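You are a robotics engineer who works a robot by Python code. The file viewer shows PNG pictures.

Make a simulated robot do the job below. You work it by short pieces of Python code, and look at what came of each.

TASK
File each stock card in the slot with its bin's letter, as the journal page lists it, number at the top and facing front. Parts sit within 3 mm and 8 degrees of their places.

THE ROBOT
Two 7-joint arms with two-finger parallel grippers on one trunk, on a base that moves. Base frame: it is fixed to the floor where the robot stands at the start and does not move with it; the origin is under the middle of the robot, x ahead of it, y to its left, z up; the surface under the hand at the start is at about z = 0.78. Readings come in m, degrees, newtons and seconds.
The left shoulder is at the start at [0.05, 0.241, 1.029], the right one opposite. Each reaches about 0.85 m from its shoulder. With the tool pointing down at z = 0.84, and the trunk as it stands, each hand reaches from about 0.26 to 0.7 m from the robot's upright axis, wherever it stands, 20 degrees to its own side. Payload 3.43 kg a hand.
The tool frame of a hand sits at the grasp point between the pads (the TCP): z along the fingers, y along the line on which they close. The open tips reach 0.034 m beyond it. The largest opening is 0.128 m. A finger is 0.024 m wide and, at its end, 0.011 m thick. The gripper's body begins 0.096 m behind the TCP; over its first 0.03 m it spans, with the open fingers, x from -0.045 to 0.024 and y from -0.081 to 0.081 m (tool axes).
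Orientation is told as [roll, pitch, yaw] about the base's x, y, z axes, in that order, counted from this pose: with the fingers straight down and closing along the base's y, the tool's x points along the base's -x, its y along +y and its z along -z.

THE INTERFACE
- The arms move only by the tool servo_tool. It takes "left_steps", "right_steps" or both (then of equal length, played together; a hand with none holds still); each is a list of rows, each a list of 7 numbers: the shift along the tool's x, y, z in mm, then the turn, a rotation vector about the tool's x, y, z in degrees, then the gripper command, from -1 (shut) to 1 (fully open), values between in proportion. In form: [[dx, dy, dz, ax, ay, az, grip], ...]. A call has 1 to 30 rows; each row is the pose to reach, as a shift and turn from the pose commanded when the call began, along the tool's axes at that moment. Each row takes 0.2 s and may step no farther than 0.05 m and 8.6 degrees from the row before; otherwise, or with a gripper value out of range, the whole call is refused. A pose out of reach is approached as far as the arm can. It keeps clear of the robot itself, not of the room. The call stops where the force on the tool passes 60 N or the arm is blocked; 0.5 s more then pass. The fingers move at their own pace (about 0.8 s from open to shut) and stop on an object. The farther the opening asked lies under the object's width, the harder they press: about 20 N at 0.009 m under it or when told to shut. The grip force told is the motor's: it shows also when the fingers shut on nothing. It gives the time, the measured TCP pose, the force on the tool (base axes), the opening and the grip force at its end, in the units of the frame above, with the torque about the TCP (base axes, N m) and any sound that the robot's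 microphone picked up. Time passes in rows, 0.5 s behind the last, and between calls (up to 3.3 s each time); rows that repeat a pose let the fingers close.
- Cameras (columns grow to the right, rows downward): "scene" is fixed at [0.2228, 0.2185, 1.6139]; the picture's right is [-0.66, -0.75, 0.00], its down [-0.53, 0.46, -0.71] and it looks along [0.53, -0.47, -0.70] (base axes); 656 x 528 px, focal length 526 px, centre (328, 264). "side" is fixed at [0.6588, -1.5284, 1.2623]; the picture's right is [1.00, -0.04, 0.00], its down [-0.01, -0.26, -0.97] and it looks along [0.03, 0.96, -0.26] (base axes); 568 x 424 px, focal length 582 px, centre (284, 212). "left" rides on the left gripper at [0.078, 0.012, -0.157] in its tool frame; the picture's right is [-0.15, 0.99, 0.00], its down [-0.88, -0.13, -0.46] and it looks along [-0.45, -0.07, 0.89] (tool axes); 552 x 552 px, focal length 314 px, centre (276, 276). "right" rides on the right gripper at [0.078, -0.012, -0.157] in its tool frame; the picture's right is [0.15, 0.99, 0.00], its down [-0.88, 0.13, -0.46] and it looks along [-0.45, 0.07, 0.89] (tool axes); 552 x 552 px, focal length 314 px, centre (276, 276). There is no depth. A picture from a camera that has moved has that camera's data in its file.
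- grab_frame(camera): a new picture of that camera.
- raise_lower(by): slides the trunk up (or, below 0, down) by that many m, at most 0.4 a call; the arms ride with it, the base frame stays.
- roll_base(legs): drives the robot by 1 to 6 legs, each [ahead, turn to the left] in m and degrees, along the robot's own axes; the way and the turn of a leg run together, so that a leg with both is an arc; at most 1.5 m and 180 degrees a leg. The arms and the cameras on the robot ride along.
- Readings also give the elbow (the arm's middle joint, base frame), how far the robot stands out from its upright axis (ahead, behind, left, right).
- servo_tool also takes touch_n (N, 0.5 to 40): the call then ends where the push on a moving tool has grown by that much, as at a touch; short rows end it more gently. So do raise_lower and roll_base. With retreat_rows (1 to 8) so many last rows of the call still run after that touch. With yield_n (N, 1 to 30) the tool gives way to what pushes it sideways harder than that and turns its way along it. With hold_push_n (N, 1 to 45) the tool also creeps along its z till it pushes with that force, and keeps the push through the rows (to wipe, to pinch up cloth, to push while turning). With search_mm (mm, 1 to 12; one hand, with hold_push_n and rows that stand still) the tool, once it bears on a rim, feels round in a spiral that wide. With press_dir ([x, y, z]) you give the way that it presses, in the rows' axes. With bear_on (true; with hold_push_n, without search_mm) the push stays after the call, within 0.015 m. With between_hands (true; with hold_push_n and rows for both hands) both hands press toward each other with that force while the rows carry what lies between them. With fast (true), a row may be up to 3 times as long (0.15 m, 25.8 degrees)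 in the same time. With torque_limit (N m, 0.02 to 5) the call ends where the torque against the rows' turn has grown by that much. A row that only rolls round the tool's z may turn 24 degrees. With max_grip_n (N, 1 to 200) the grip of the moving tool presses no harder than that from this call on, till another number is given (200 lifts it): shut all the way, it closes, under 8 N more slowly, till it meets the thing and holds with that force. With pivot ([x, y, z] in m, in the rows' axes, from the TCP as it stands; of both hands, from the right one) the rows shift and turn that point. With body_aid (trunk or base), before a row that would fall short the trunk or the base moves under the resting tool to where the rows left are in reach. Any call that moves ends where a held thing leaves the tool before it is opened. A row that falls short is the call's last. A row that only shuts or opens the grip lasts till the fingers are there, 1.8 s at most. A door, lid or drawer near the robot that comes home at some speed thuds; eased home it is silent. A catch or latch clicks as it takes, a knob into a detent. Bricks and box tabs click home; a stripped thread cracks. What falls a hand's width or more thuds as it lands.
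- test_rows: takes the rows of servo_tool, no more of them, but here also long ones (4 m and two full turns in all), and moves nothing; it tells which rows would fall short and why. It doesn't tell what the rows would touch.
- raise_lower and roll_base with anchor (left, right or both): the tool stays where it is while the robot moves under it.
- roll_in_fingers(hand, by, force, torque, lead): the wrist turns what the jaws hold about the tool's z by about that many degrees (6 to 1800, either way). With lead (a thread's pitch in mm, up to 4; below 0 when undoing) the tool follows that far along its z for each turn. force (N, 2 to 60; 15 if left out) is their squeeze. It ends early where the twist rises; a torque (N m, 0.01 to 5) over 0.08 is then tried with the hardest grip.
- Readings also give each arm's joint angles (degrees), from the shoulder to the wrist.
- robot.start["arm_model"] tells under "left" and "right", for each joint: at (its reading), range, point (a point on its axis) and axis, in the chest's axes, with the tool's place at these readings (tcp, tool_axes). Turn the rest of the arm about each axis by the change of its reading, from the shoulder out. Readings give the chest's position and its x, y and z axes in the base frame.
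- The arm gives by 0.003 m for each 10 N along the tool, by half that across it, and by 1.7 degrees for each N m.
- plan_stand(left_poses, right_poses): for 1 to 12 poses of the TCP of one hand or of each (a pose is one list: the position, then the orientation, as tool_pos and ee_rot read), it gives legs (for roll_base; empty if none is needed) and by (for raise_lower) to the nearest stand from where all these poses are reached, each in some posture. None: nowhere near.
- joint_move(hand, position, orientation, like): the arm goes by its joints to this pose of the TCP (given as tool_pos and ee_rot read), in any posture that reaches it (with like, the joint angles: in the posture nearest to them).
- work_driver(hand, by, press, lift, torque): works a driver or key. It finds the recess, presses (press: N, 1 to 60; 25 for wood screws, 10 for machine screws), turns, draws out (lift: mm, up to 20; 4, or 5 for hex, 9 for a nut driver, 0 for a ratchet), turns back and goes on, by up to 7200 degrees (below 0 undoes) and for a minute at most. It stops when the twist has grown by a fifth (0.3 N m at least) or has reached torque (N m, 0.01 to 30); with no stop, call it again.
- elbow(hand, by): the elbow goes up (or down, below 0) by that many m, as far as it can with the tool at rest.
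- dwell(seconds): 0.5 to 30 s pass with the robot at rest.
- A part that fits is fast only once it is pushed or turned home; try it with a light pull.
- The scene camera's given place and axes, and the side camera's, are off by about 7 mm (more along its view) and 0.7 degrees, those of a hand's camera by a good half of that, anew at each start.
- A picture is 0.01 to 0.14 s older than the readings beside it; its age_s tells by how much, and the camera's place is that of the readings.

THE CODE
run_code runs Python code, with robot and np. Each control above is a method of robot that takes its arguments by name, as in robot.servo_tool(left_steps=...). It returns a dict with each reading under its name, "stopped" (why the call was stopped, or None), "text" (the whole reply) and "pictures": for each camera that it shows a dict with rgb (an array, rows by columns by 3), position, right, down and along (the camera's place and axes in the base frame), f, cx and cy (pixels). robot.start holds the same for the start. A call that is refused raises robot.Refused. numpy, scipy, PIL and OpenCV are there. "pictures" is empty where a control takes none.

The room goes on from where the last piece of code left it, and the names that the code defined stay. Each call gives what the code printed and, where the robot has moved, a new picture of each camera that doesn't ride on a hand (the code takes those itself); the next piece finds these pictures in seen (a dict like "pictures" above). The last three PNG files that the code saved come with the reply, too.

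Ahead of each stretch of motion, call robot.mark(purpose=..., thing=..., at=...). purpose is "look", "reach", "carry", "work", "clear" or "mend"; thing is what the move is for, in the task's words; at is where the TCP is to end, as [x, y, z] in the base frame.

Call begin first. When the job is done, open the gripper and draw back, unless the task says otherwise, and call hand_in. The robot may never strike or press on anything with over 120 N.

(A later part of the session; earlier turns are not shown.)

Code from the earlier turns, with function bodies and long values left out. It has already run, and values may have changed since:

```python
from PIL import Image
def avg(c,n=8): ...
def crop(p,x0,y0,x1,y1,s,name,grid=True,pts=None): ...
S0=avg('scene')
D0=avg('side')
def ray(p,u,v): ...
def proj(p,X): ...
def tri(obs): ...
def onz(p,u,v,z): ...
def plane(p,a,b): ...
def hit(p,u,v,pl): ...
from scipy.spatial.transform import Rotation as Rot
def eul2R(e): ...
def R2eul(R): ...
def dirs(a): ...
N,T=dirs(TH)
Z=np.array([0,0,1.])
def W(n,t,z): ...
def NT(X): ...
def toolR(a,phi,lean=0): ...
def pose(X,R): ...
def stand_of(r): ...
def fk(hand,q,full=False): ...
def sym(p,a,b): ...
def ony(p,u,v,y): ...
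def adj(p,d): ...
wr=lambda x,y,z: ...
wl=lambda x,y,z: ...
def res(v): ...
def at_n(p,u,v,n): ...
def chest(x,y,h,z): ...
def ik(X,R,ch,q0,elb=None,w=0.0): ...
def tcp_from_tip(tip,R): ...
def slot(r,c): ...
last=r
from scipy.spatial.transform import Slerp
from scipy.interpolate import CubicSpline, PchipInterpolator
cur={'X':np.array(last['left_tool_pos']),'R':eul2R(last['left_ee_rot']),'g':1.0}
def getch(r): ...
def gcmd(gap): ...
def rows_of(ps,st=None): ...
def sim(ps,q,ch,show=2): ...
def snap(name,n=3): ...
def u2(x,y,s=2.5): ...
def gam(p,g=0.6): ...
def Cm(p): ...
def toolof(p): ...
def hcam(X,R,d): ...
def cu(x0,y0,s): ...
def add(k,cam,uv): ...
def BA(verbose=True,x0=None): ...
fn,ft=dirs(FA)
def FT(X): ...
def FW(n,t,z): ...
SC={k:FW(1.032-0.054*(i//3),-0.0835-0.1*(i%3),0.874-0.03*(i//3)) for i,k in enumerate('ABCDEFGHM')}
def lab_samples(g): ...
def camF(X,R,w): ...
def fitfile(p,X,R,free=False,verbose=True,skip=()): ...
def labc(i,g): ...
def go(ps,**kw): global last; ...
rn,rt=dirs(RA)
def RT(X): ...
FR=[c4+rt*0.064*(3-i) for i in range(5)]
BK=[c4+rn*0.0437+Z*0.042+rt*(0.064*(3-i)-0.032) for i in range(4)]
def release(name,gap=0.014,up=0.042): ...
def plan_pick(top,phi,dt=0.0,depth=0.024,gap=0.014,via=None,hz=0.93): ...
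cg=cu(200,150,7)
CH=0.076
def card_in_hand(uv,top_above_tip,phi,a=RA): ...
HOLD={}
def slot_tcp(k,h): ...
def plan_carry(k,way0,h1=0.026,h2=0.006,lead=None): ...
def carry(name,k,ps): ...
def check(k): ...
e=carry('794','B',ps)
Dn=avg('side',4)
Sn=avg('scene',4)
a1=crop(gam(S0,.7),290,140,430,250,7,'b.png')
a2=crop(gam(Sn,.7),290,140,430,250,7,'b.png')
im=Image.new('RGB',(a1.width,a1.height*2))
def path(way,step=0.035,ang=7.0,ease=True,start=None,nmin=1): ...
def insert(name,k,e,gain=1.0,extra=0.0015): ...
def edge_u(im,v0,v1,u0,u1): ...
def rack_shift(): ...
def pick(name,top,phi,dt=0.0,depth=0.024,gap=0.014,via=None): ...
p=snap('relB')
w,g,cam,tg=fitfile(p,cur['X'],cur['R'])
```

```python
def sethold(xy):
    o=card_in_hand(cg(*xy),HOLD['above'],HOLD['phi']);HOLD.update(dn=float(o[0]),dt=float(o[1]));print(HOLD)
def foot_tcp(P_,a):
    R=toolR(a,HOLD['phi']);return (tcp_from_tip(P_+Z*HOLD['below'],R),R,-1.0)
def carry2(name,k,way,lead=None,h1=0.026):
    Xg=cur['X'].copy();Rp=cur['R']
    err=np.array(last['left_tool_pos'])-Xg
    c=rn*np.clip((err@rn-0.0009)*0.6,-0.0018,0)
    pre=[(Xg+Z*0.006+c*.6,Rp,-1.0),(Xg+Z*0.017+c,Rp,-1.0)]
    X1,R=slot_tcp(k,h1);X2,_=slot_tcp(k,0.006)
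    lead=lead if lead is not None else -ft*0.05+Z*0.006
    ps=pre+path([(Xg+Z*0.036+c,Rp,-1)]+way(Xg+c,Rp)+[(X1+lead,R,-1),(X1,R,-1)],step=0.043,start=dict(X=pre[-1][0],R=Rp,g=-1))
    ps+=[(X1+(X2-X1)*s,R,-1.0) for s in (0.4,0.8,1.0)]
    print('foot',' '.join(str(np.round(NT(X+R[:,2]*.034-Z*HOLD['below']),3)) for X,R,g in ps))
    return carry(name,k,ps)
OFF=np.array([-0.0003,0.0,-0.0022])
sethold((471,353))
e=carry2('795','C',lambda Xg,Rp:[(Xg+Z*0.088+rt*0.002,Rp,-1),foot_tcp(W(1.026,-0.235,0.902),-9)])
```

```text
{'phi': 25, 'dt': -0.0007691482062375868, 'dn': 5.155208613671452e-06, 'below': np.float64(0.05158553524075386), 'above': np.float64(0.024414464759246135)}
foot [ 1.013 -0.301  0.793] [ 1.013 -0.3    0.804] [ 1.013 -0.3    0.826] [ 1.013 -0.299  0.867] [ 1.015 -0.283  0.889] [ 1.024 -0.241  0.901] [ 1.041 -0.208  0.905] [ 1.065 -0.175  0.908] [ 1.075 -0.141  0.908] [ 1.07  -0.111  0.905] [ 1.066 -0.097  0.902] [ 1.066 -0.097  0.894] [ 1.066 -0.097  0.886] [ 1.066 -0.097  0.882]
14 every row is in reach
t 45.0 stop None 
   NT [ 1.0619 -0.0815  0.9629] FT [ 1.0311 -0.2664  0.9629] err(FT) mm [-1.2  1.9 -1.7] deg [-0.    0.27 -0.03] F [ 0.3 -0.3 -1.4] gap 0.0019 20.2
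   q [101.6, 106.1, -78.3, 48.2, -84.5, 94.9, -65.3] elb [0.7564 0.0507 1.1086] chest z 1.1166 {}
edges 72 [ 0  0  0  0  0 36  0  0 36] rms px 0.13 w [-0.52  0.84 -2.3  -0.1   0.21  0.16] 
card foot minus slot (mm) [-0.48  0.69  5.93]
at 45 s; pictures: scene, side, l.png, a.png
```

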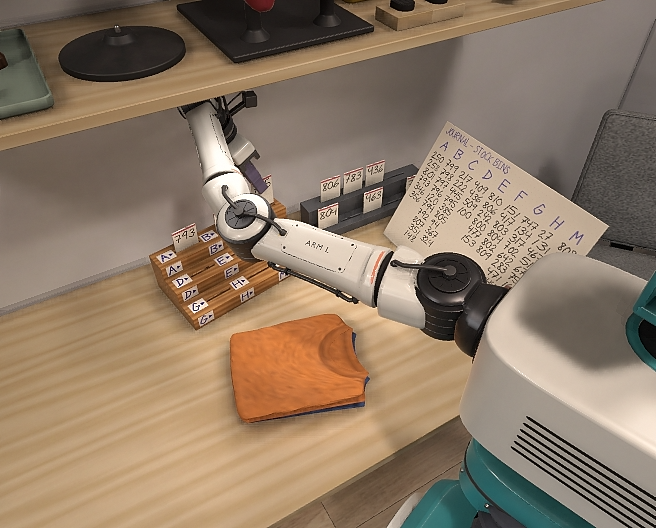

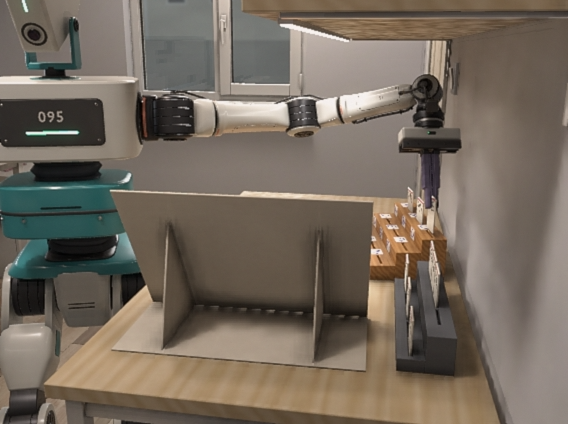

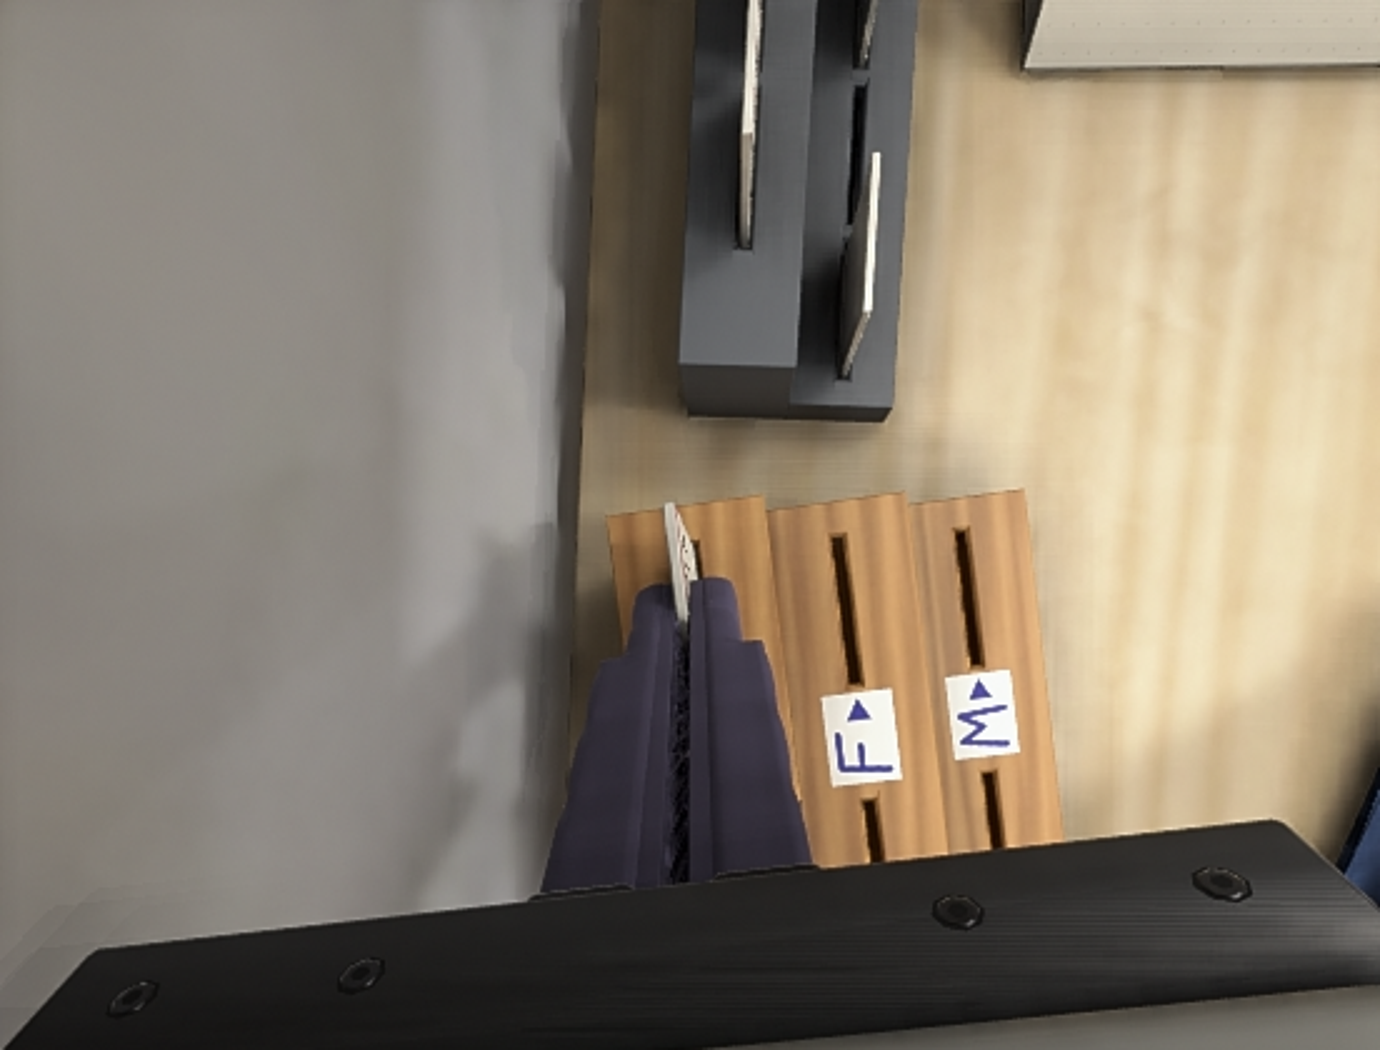

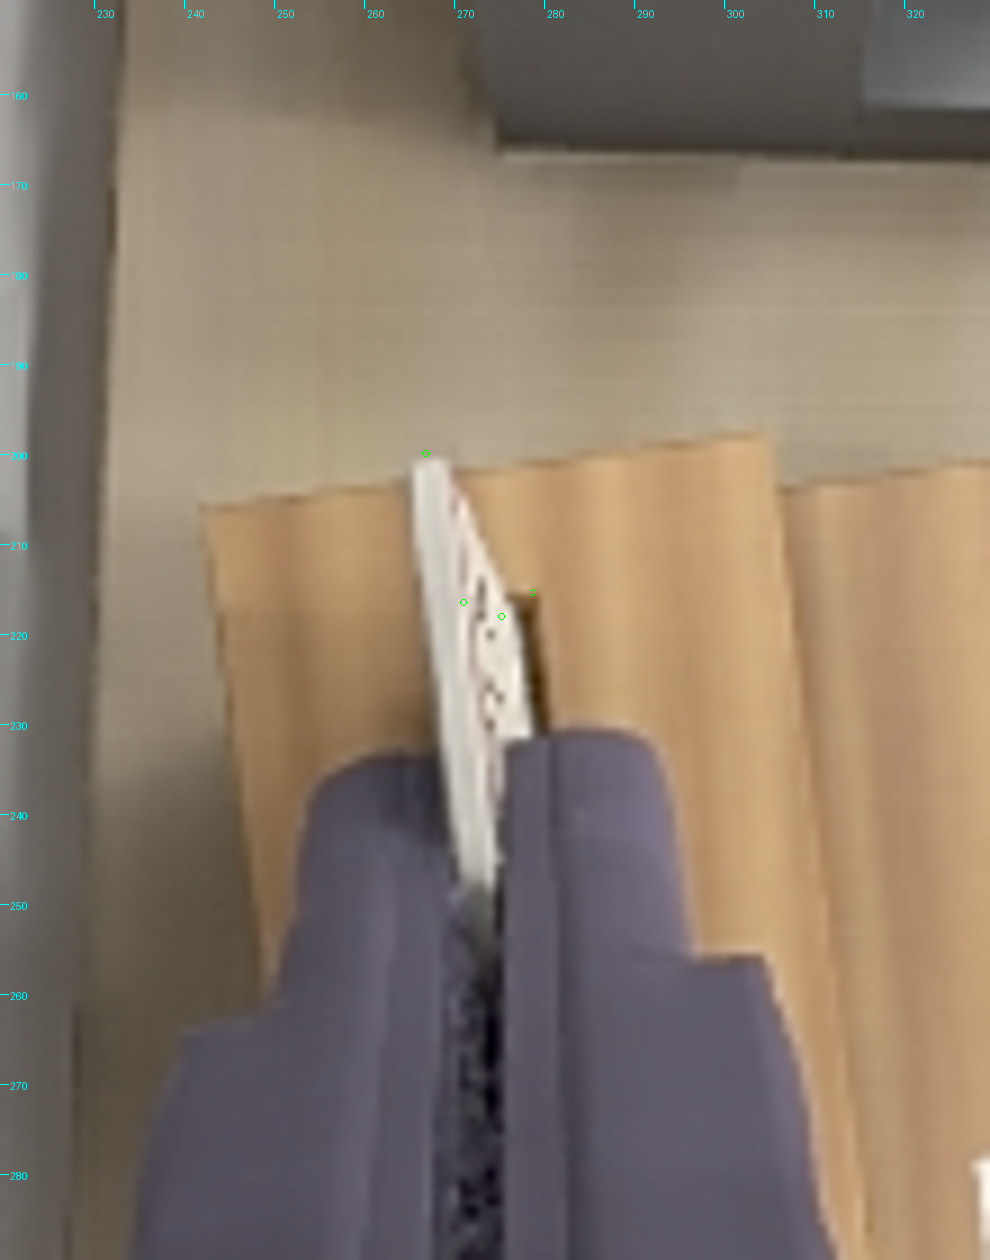

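```python
e2=insert('795','C',e,gain=0.7)
```

```text
t 47.3 stop None 
   NT [ 1.0634 -0.0838  0.9316] FT [ 1.0322 -0.269   0.9316] err(FT) mm [-0.4 -0.1 -1.6] deg [-0.    0.27 -0.03] F [-1.   2.   0.6] gap 0.0019 20.8
   q [102.3, 107.2, -86.2, 49.0, -79.9, 89.7, -66.3] elb [0.7535 0.0558 1.1028] chest z 1.1166 {}
edges 72 [ 0  0  0  0  0 36  0  0 36] rms px 0.14 w [-0.16 -0.38 -1.09 -0.12  0.24  0.15] 
card foot minus slot (mm) [  0.17  -1.04 -24.28]
at 47 s; pictures: scene, side, l.png, a.png
```

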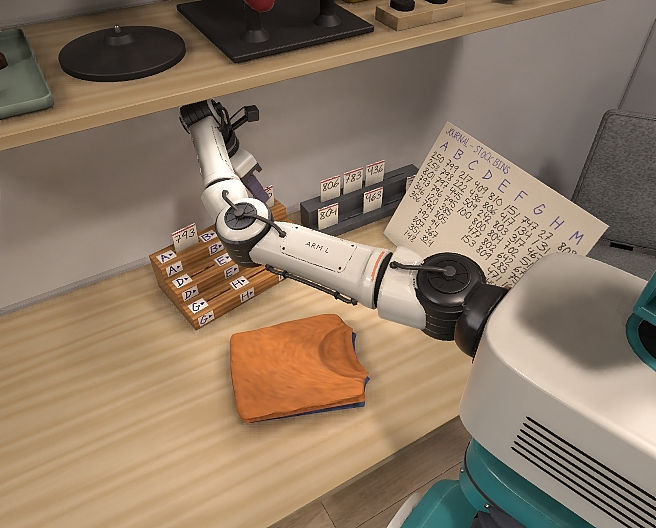

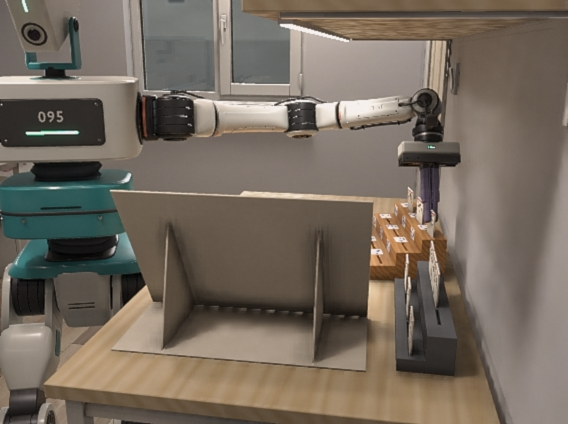

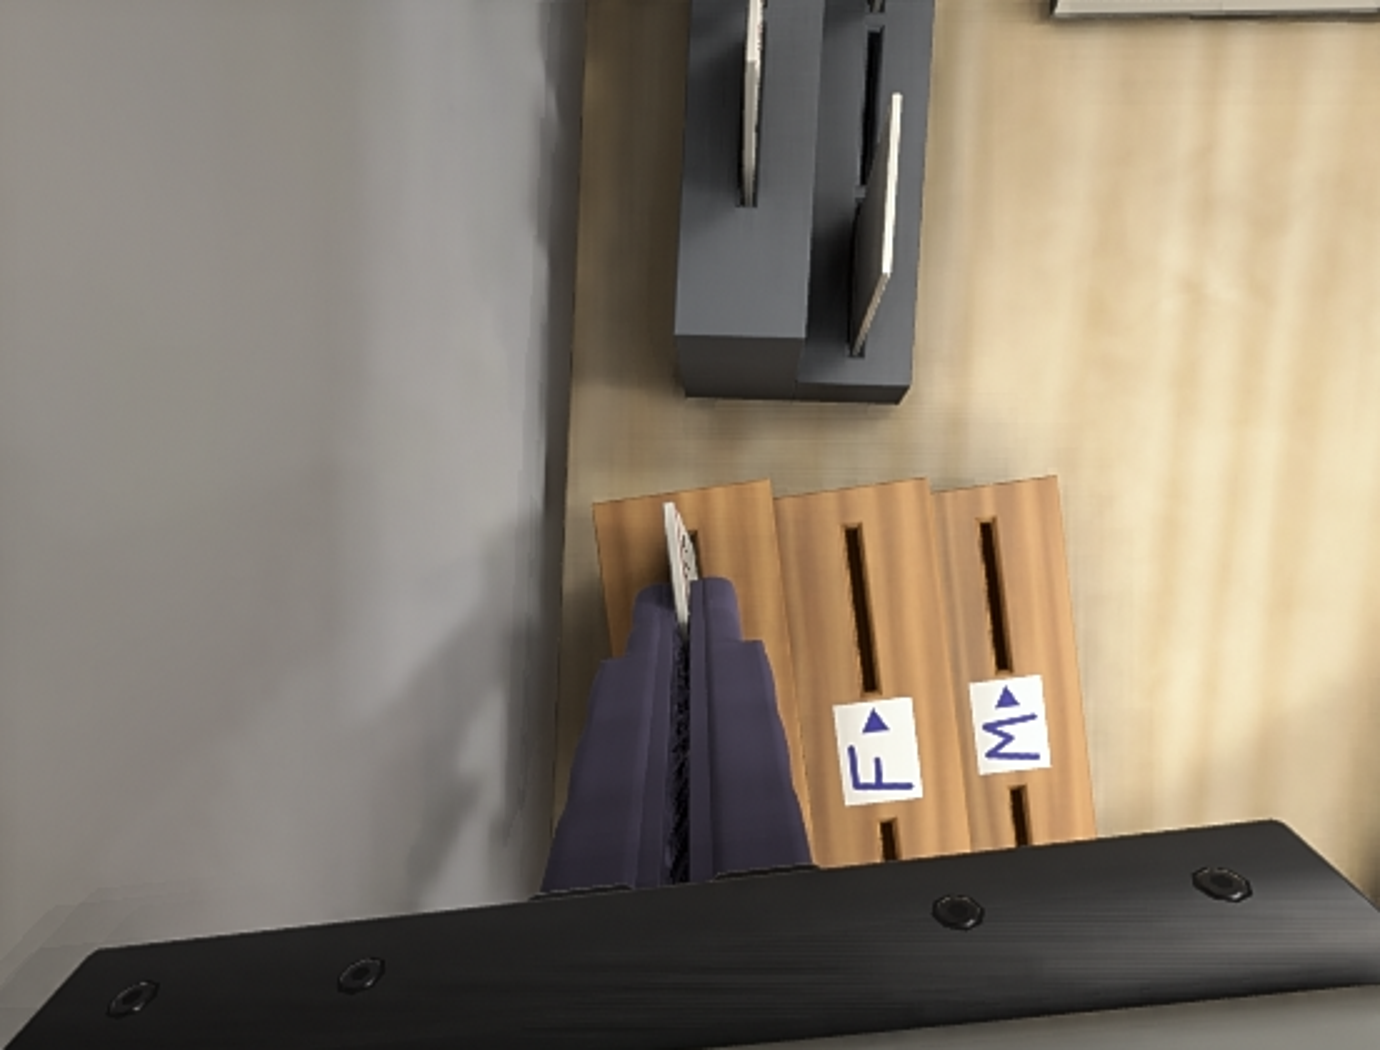

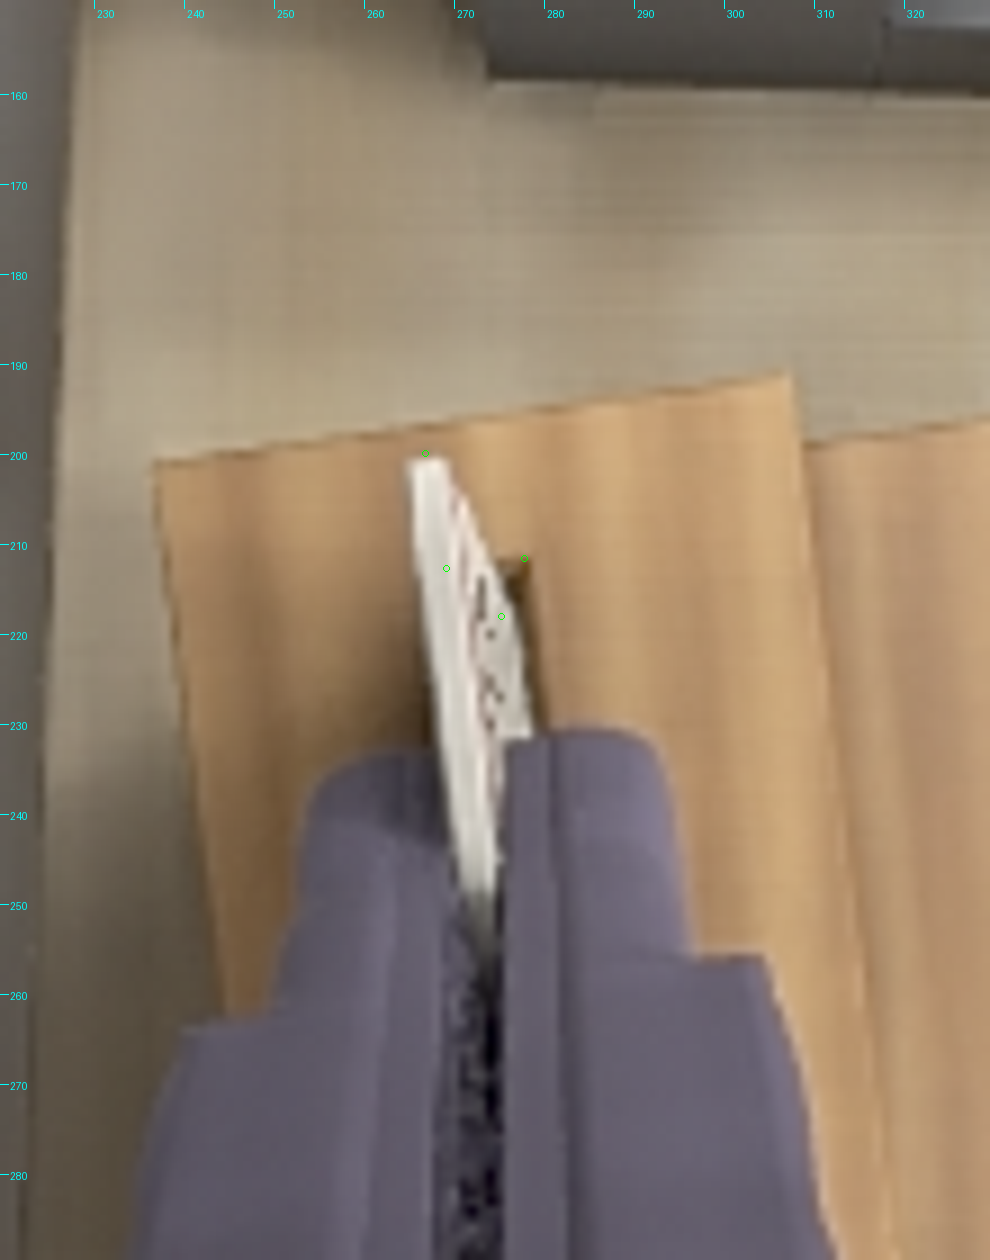

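```python
release('795',up=0.044)
p=snap('relC');w,g,cam,tg=fitfile(p,cur['X'],cur['R']);crop(gam(p),200,130,350,370,5,'b.png',pts=proj(cam,np.array([SC['C']+Z*.051+ft*s for s in(-.027,.027)])))
pick('436',BK[2],25,gap=0.014,via=[(tcp_from_tip(W(1.058,-0.23,0.944),toolR(-8,25)),toolR(-8,25),gcmd(.014))])
```

```text
t 48.8 stop None 
   NT [ 1.0613 -0.085   0.9774] FT [ 1.0299 -0.2697  0.9774] err(FT) mm [-2.7 -0.9  0.2] deg [-0.    0.27 -0.03] F [-0.8  0.5  0.3] gap 0.0142 0.0
   q [98.5, 105.2, -73.8, 47.6, -85.2, 96.6, -64.6] elb [0.7578 0.048  1.1143] chest z 1.1165 {}
edges 82 [ 0  0 20  0  0 26  0  0 36] rms px 0.13 w [-1.38 -1.2  -1.12 -0.09  0.34  0.15] 
rack shift mm at t=-0.52, -0.22: 2.34 0.16
tips [ 1.064 -0.121  0.946] [ 1.061 -0.16   0.946] [ 1.059 -0.199  0.945] [ 1.058 -0.237  0.944] [ 1.058 -0.277  0.943] [ 1.058 -0.316  0.941] [ 1.058 -0.354  0.938] [ 1.058 -0.384  0.928] [ 1.058 -0.397  0.922] [ 1.058 -0.397  0.909] [ 1.058 -0.397  0.895] [ 1.058 -0.397  0.885] [ 1.058 -0.397  0.881] [ 1.058 -0.397  0.881]
t 52.5 stop None 
   NT [ 1.0575 -0.3824  0.9108] FT [ 0.9741 -0.5619  0.9108] err(FT) mm [-0.6  0.2 -0.5] deg [0.25 0.23 0.22] F [-1.5  1.1  0.5] gap 0.0022 19.9
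   q [85.2, 70.6, -78.6, 33.8, -75.6, 79.1, -57.8] elb [ 0.7985 -0.1316  1.1113] chest z 1.1201 {}
{'phi': 25, 'dt': -0.0, 'dn': 0.0, 'below': np.float64(0.051485535240753874), 'above': np.float64(0.024514464759246124)}
at 53 s; pictures: scene, side, b.png, l.png, a.png
```

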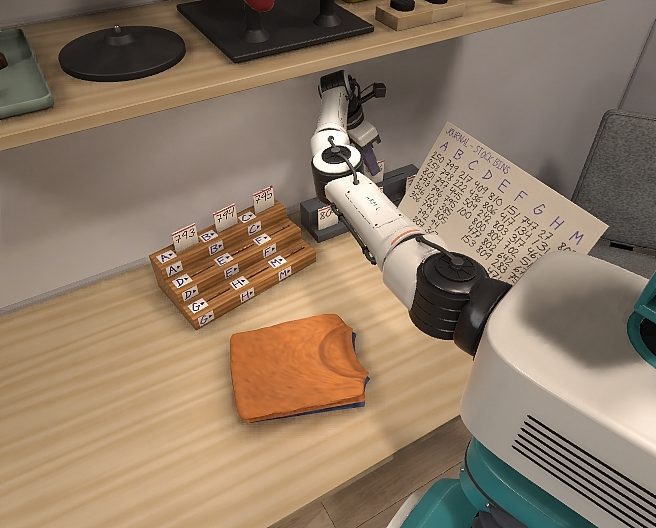

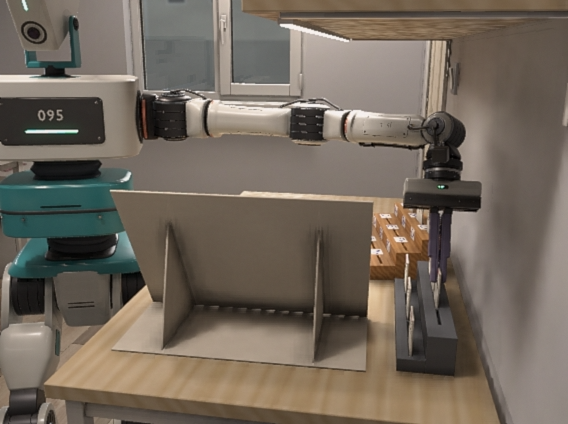

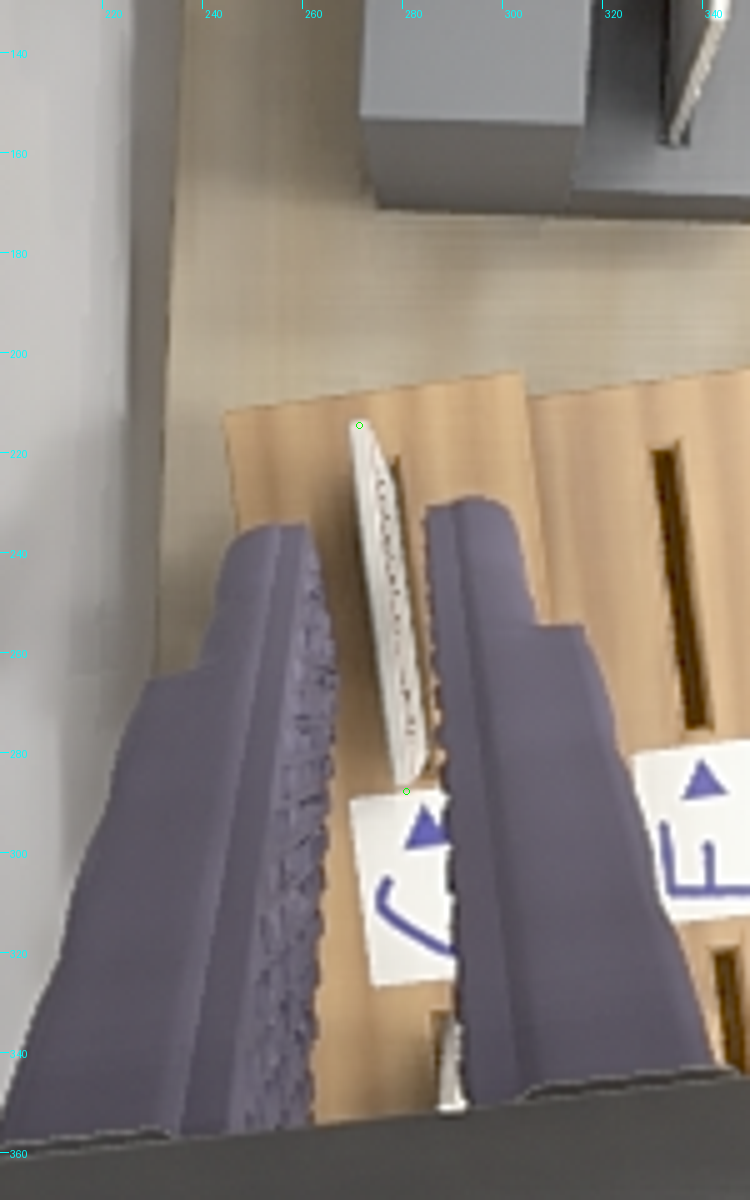

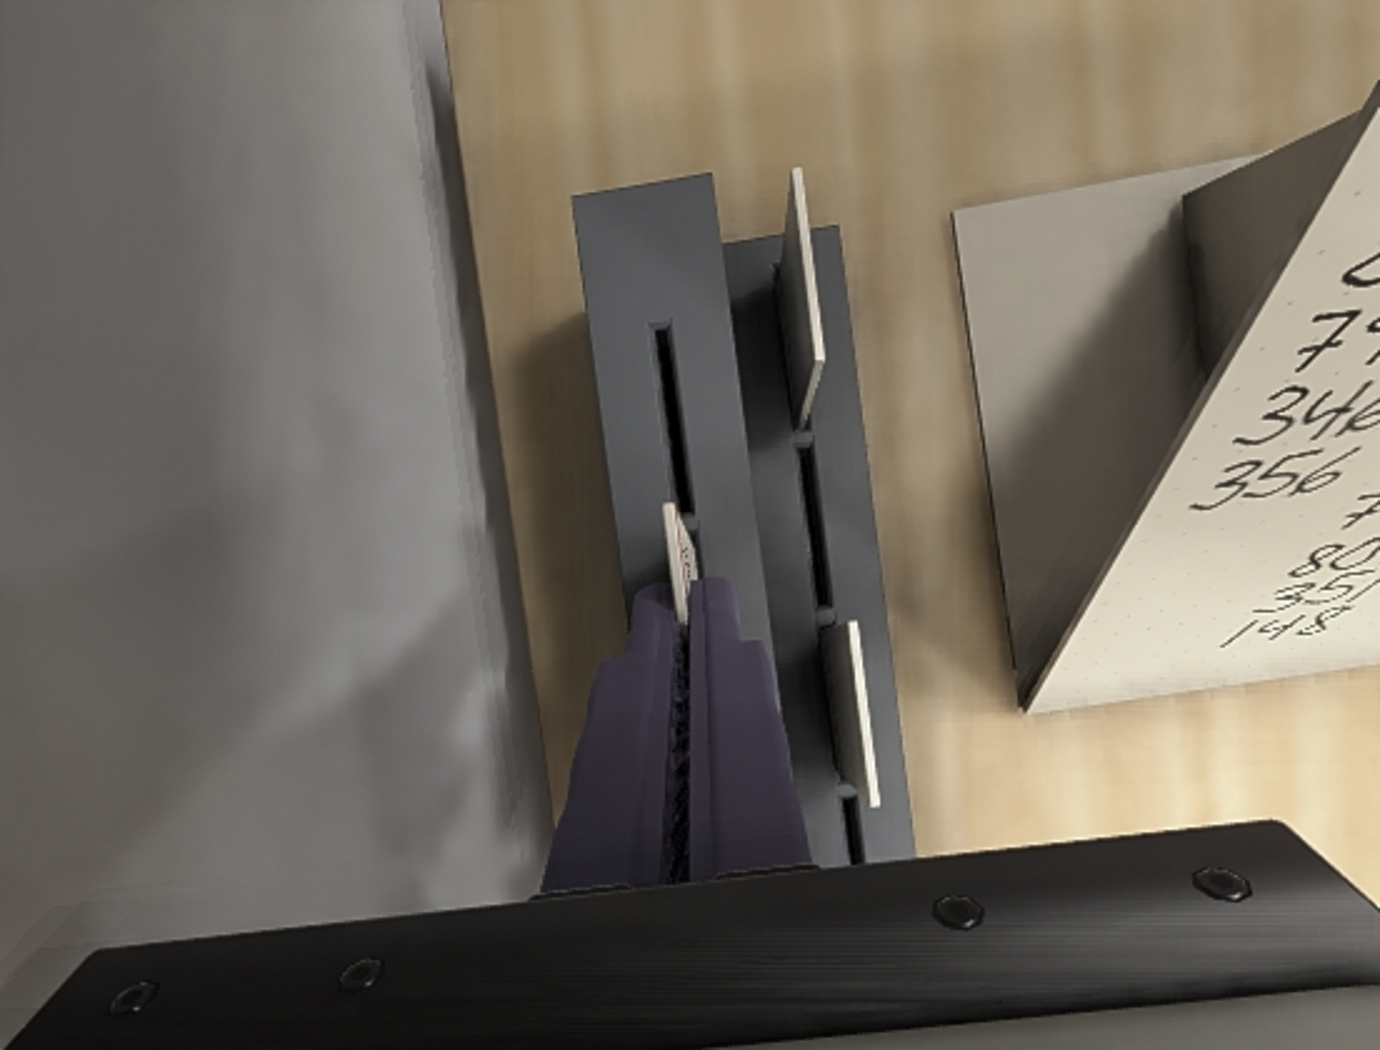

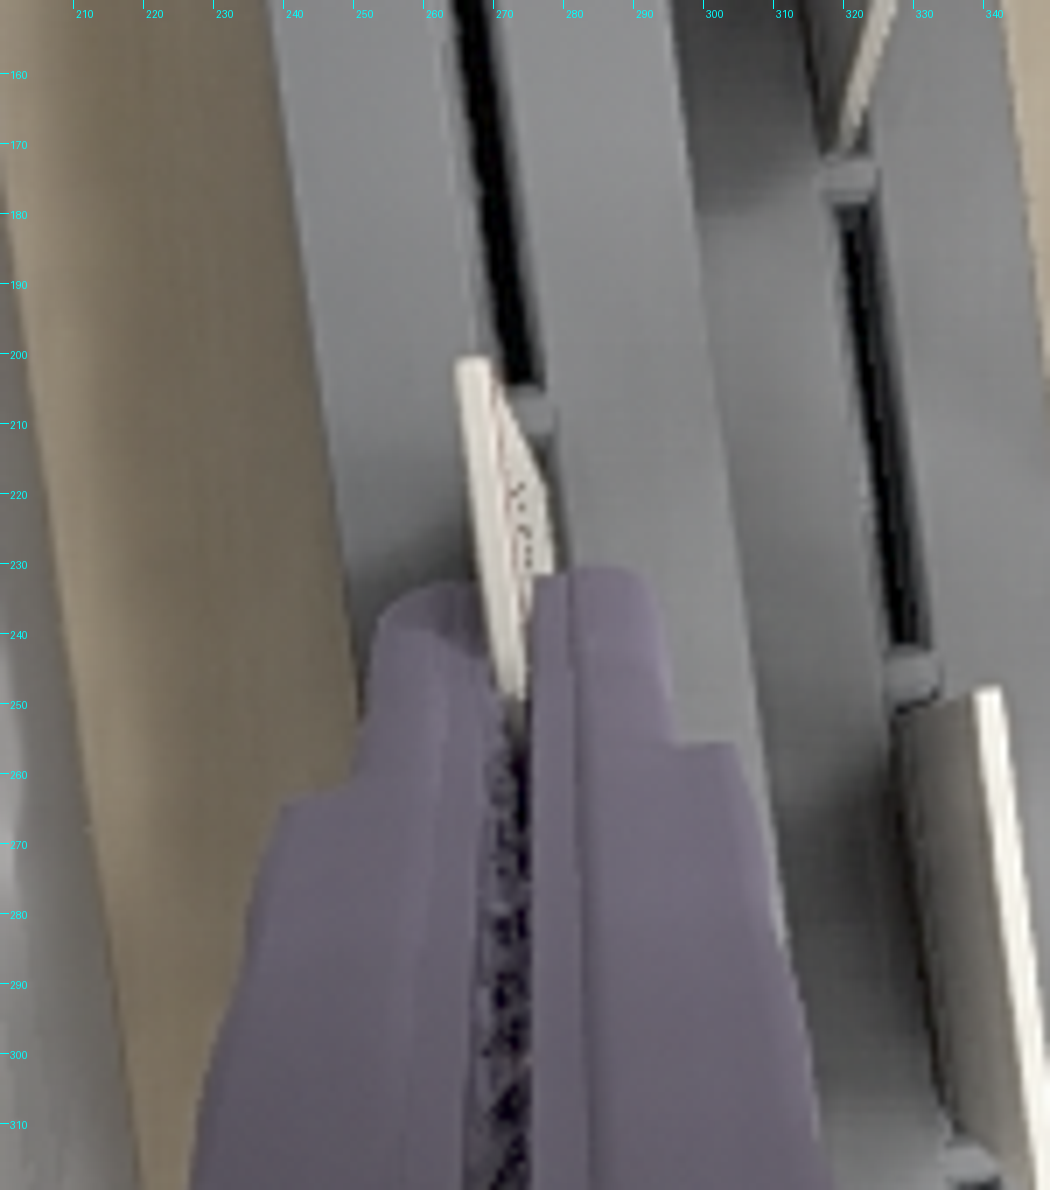

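```python
OFF=np.array([-0.0004,-0.0003,-0.0020])
sethold((473,357))
e=carry2('436','D',lambda Xg,Rp:[(Xg+Z*0.062-rn*0.014+rt*0.002,Rp,-1),foot_tcp(W(1.028,-0.335,0.897),-11),foot_tcp(W(1.008,-0.16,0.892),-5)])
```

```text
{'phi': 25, 'dt': -0.0003946451287492811, 'dn': -0.00012516316570047308, 'below': np.float64(0.051485535240753874), 'above': np.float64(0.024514464759246124)}
foot [ 1.057 -0.397  0.835] [ 1.057 -0.397  0.846] [ 1.057 -0.397  0.869] [ 1.039 -0.389  0.893] [ 1.03  -0.345  0.897] [ 1.023 -0.305  0.897] [ 1.019 -0.267  0.896] [ 1.015 -0.228  0.895] [ 1.011 -0.188  0.893] [ 1.007 -0.15   0.892] [ 1.003 -0.111  0.89 ] [ 0.999 -0.072  0.887] [ 0.995 -0.033  0.884] [0.991 0.006 0.881] [0.986 0.045 0.878] [0.981 0.076 0.874] [0.978 0.09  0.872] [0.978 0.09  0.864] [0.978 0.09  0.856] [0.978 0.09  0.852]
20 every row is in reach
t 56.9 stop None 
   NT [0.9745 0.1049 0.9337] FT [ 0.9778 -0.0676  0.9337] err(FT) mm [-0.8  0.8 -0.6] deg [-0.1   0.09  0.16] F [ 0.1  0.1 -0.3] gap 0.0018 19.9
   q [100.2, 129.7, -78.0, 52.9, -82.0, 99.6, -83.3] elb [0.6707 0.1422 1.0925] chest z 1.1212 {}
edges 259 [15 35 32  0 33 36 36 36 36] rms px 0.22 w [ 0.38  0.62 -2.11 -0.34  0.11  0.31] 
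card foot minus slot (mm) [0.69 0.44 5.98]
at 57 s; pictures: scene, side, l.png, a.png
```

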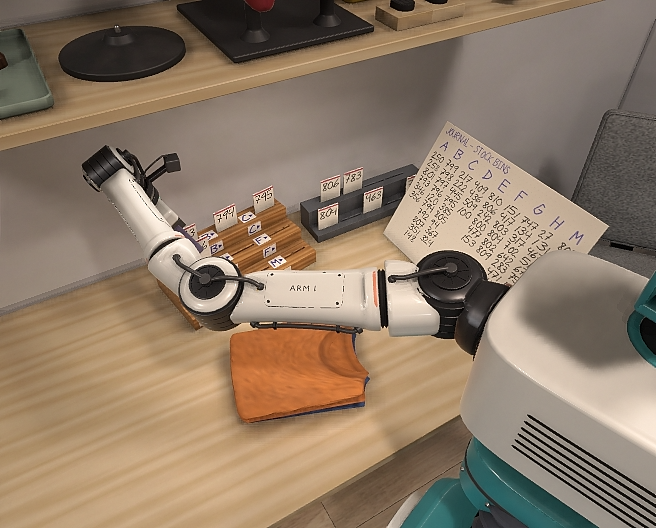

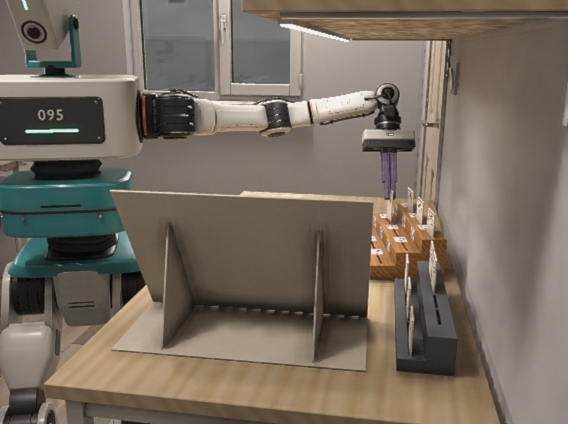

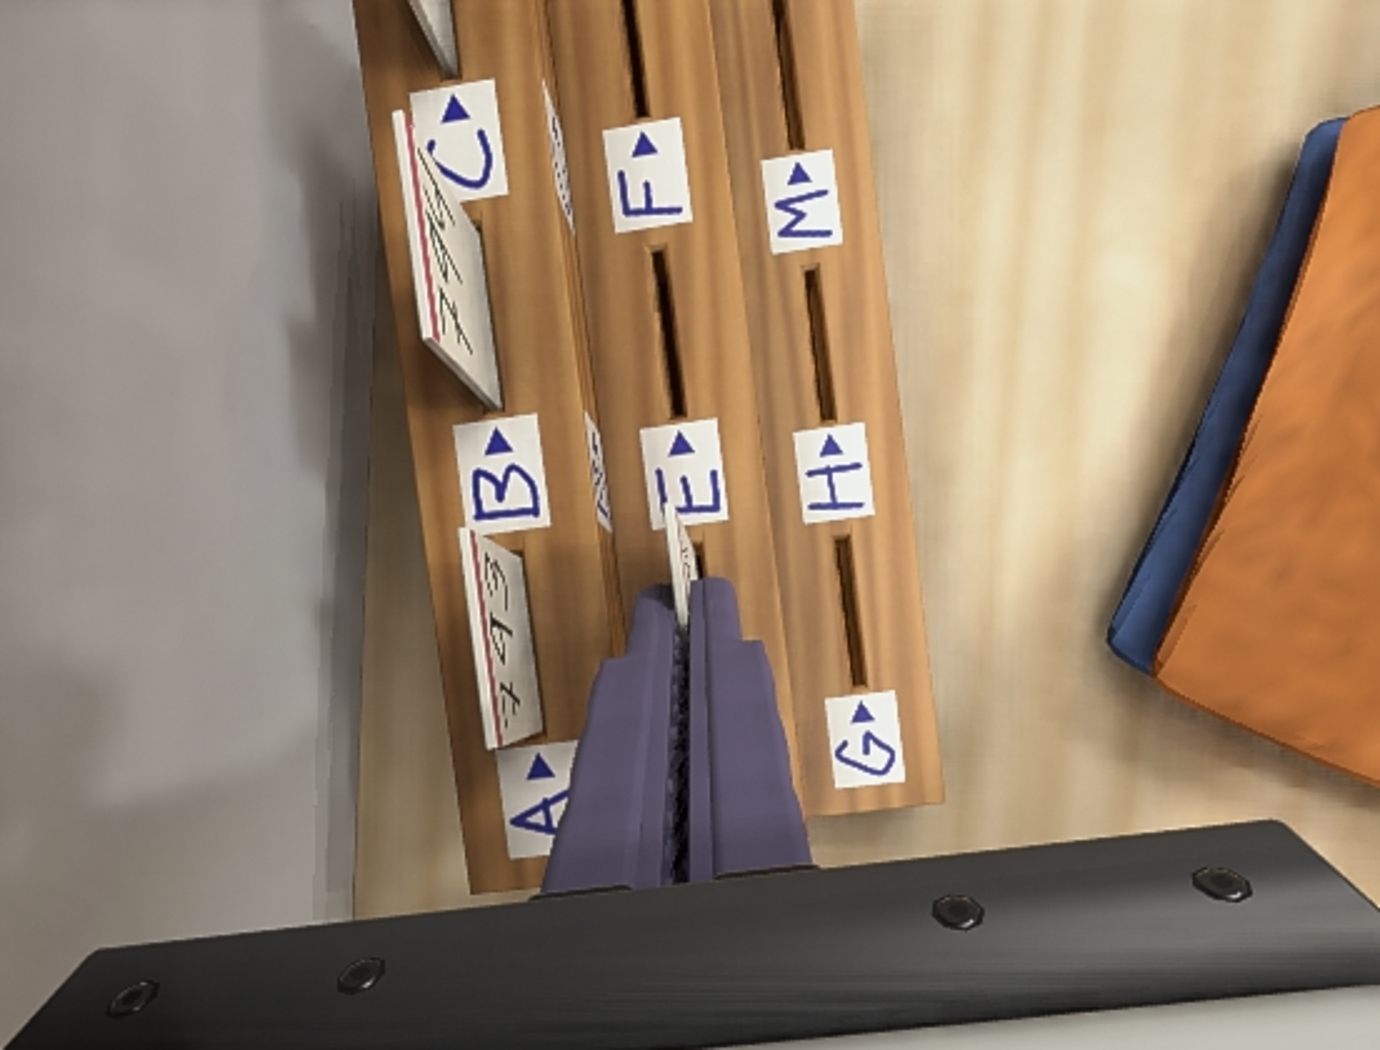

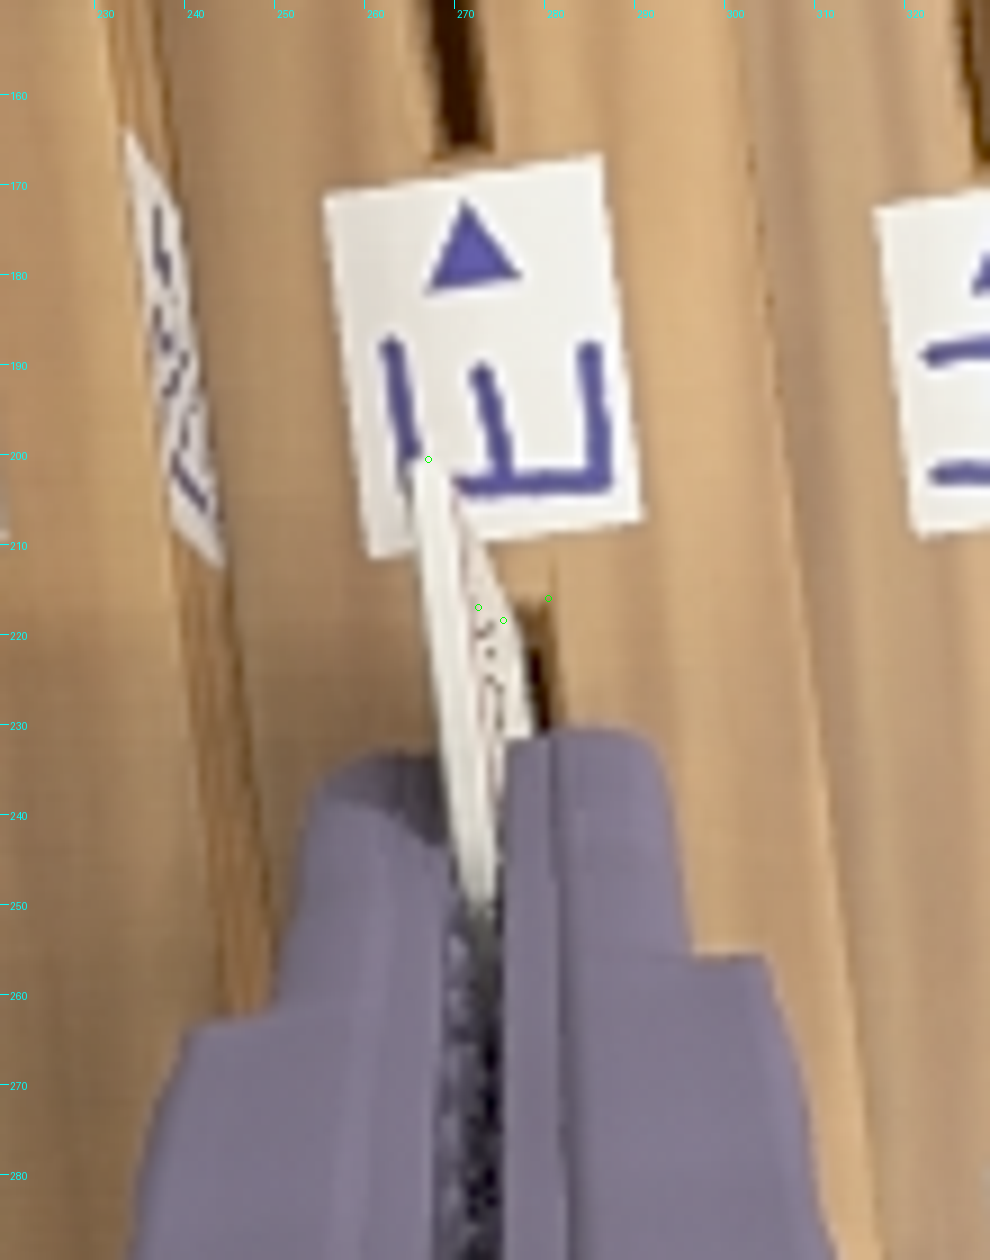

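```python
e2=insert('436','D',e*[0.5,0.3,1])
```

```text
t 59.1 stop None 
   NT [0.974  0.1034 0.9031] FT [ 0.977  -0.069   0.9031] err(FT) mm [-1.2 -0.5  0.3] deg [ 0.   -0.09  0.14] F [0.7 0.3 1.7] gap 0.0018 20.3
   q [103.7, 131.2, -83.2, 54.6, -82.3, 96.3, -83.9] elb [0.6617 0.1437 1.0782] chest z 1.1213 {}
edges 246 [16 35 16  0 35 36 36 36 36] rms px 0.11 w [-1.01 -0.26 -1.27 -0.26  0.01  0.35] 
card foot minus slot (mm) [ -0.87  -0.46 -24.68]
at 59 s; pictures: scene, side, l.png, a.png
```

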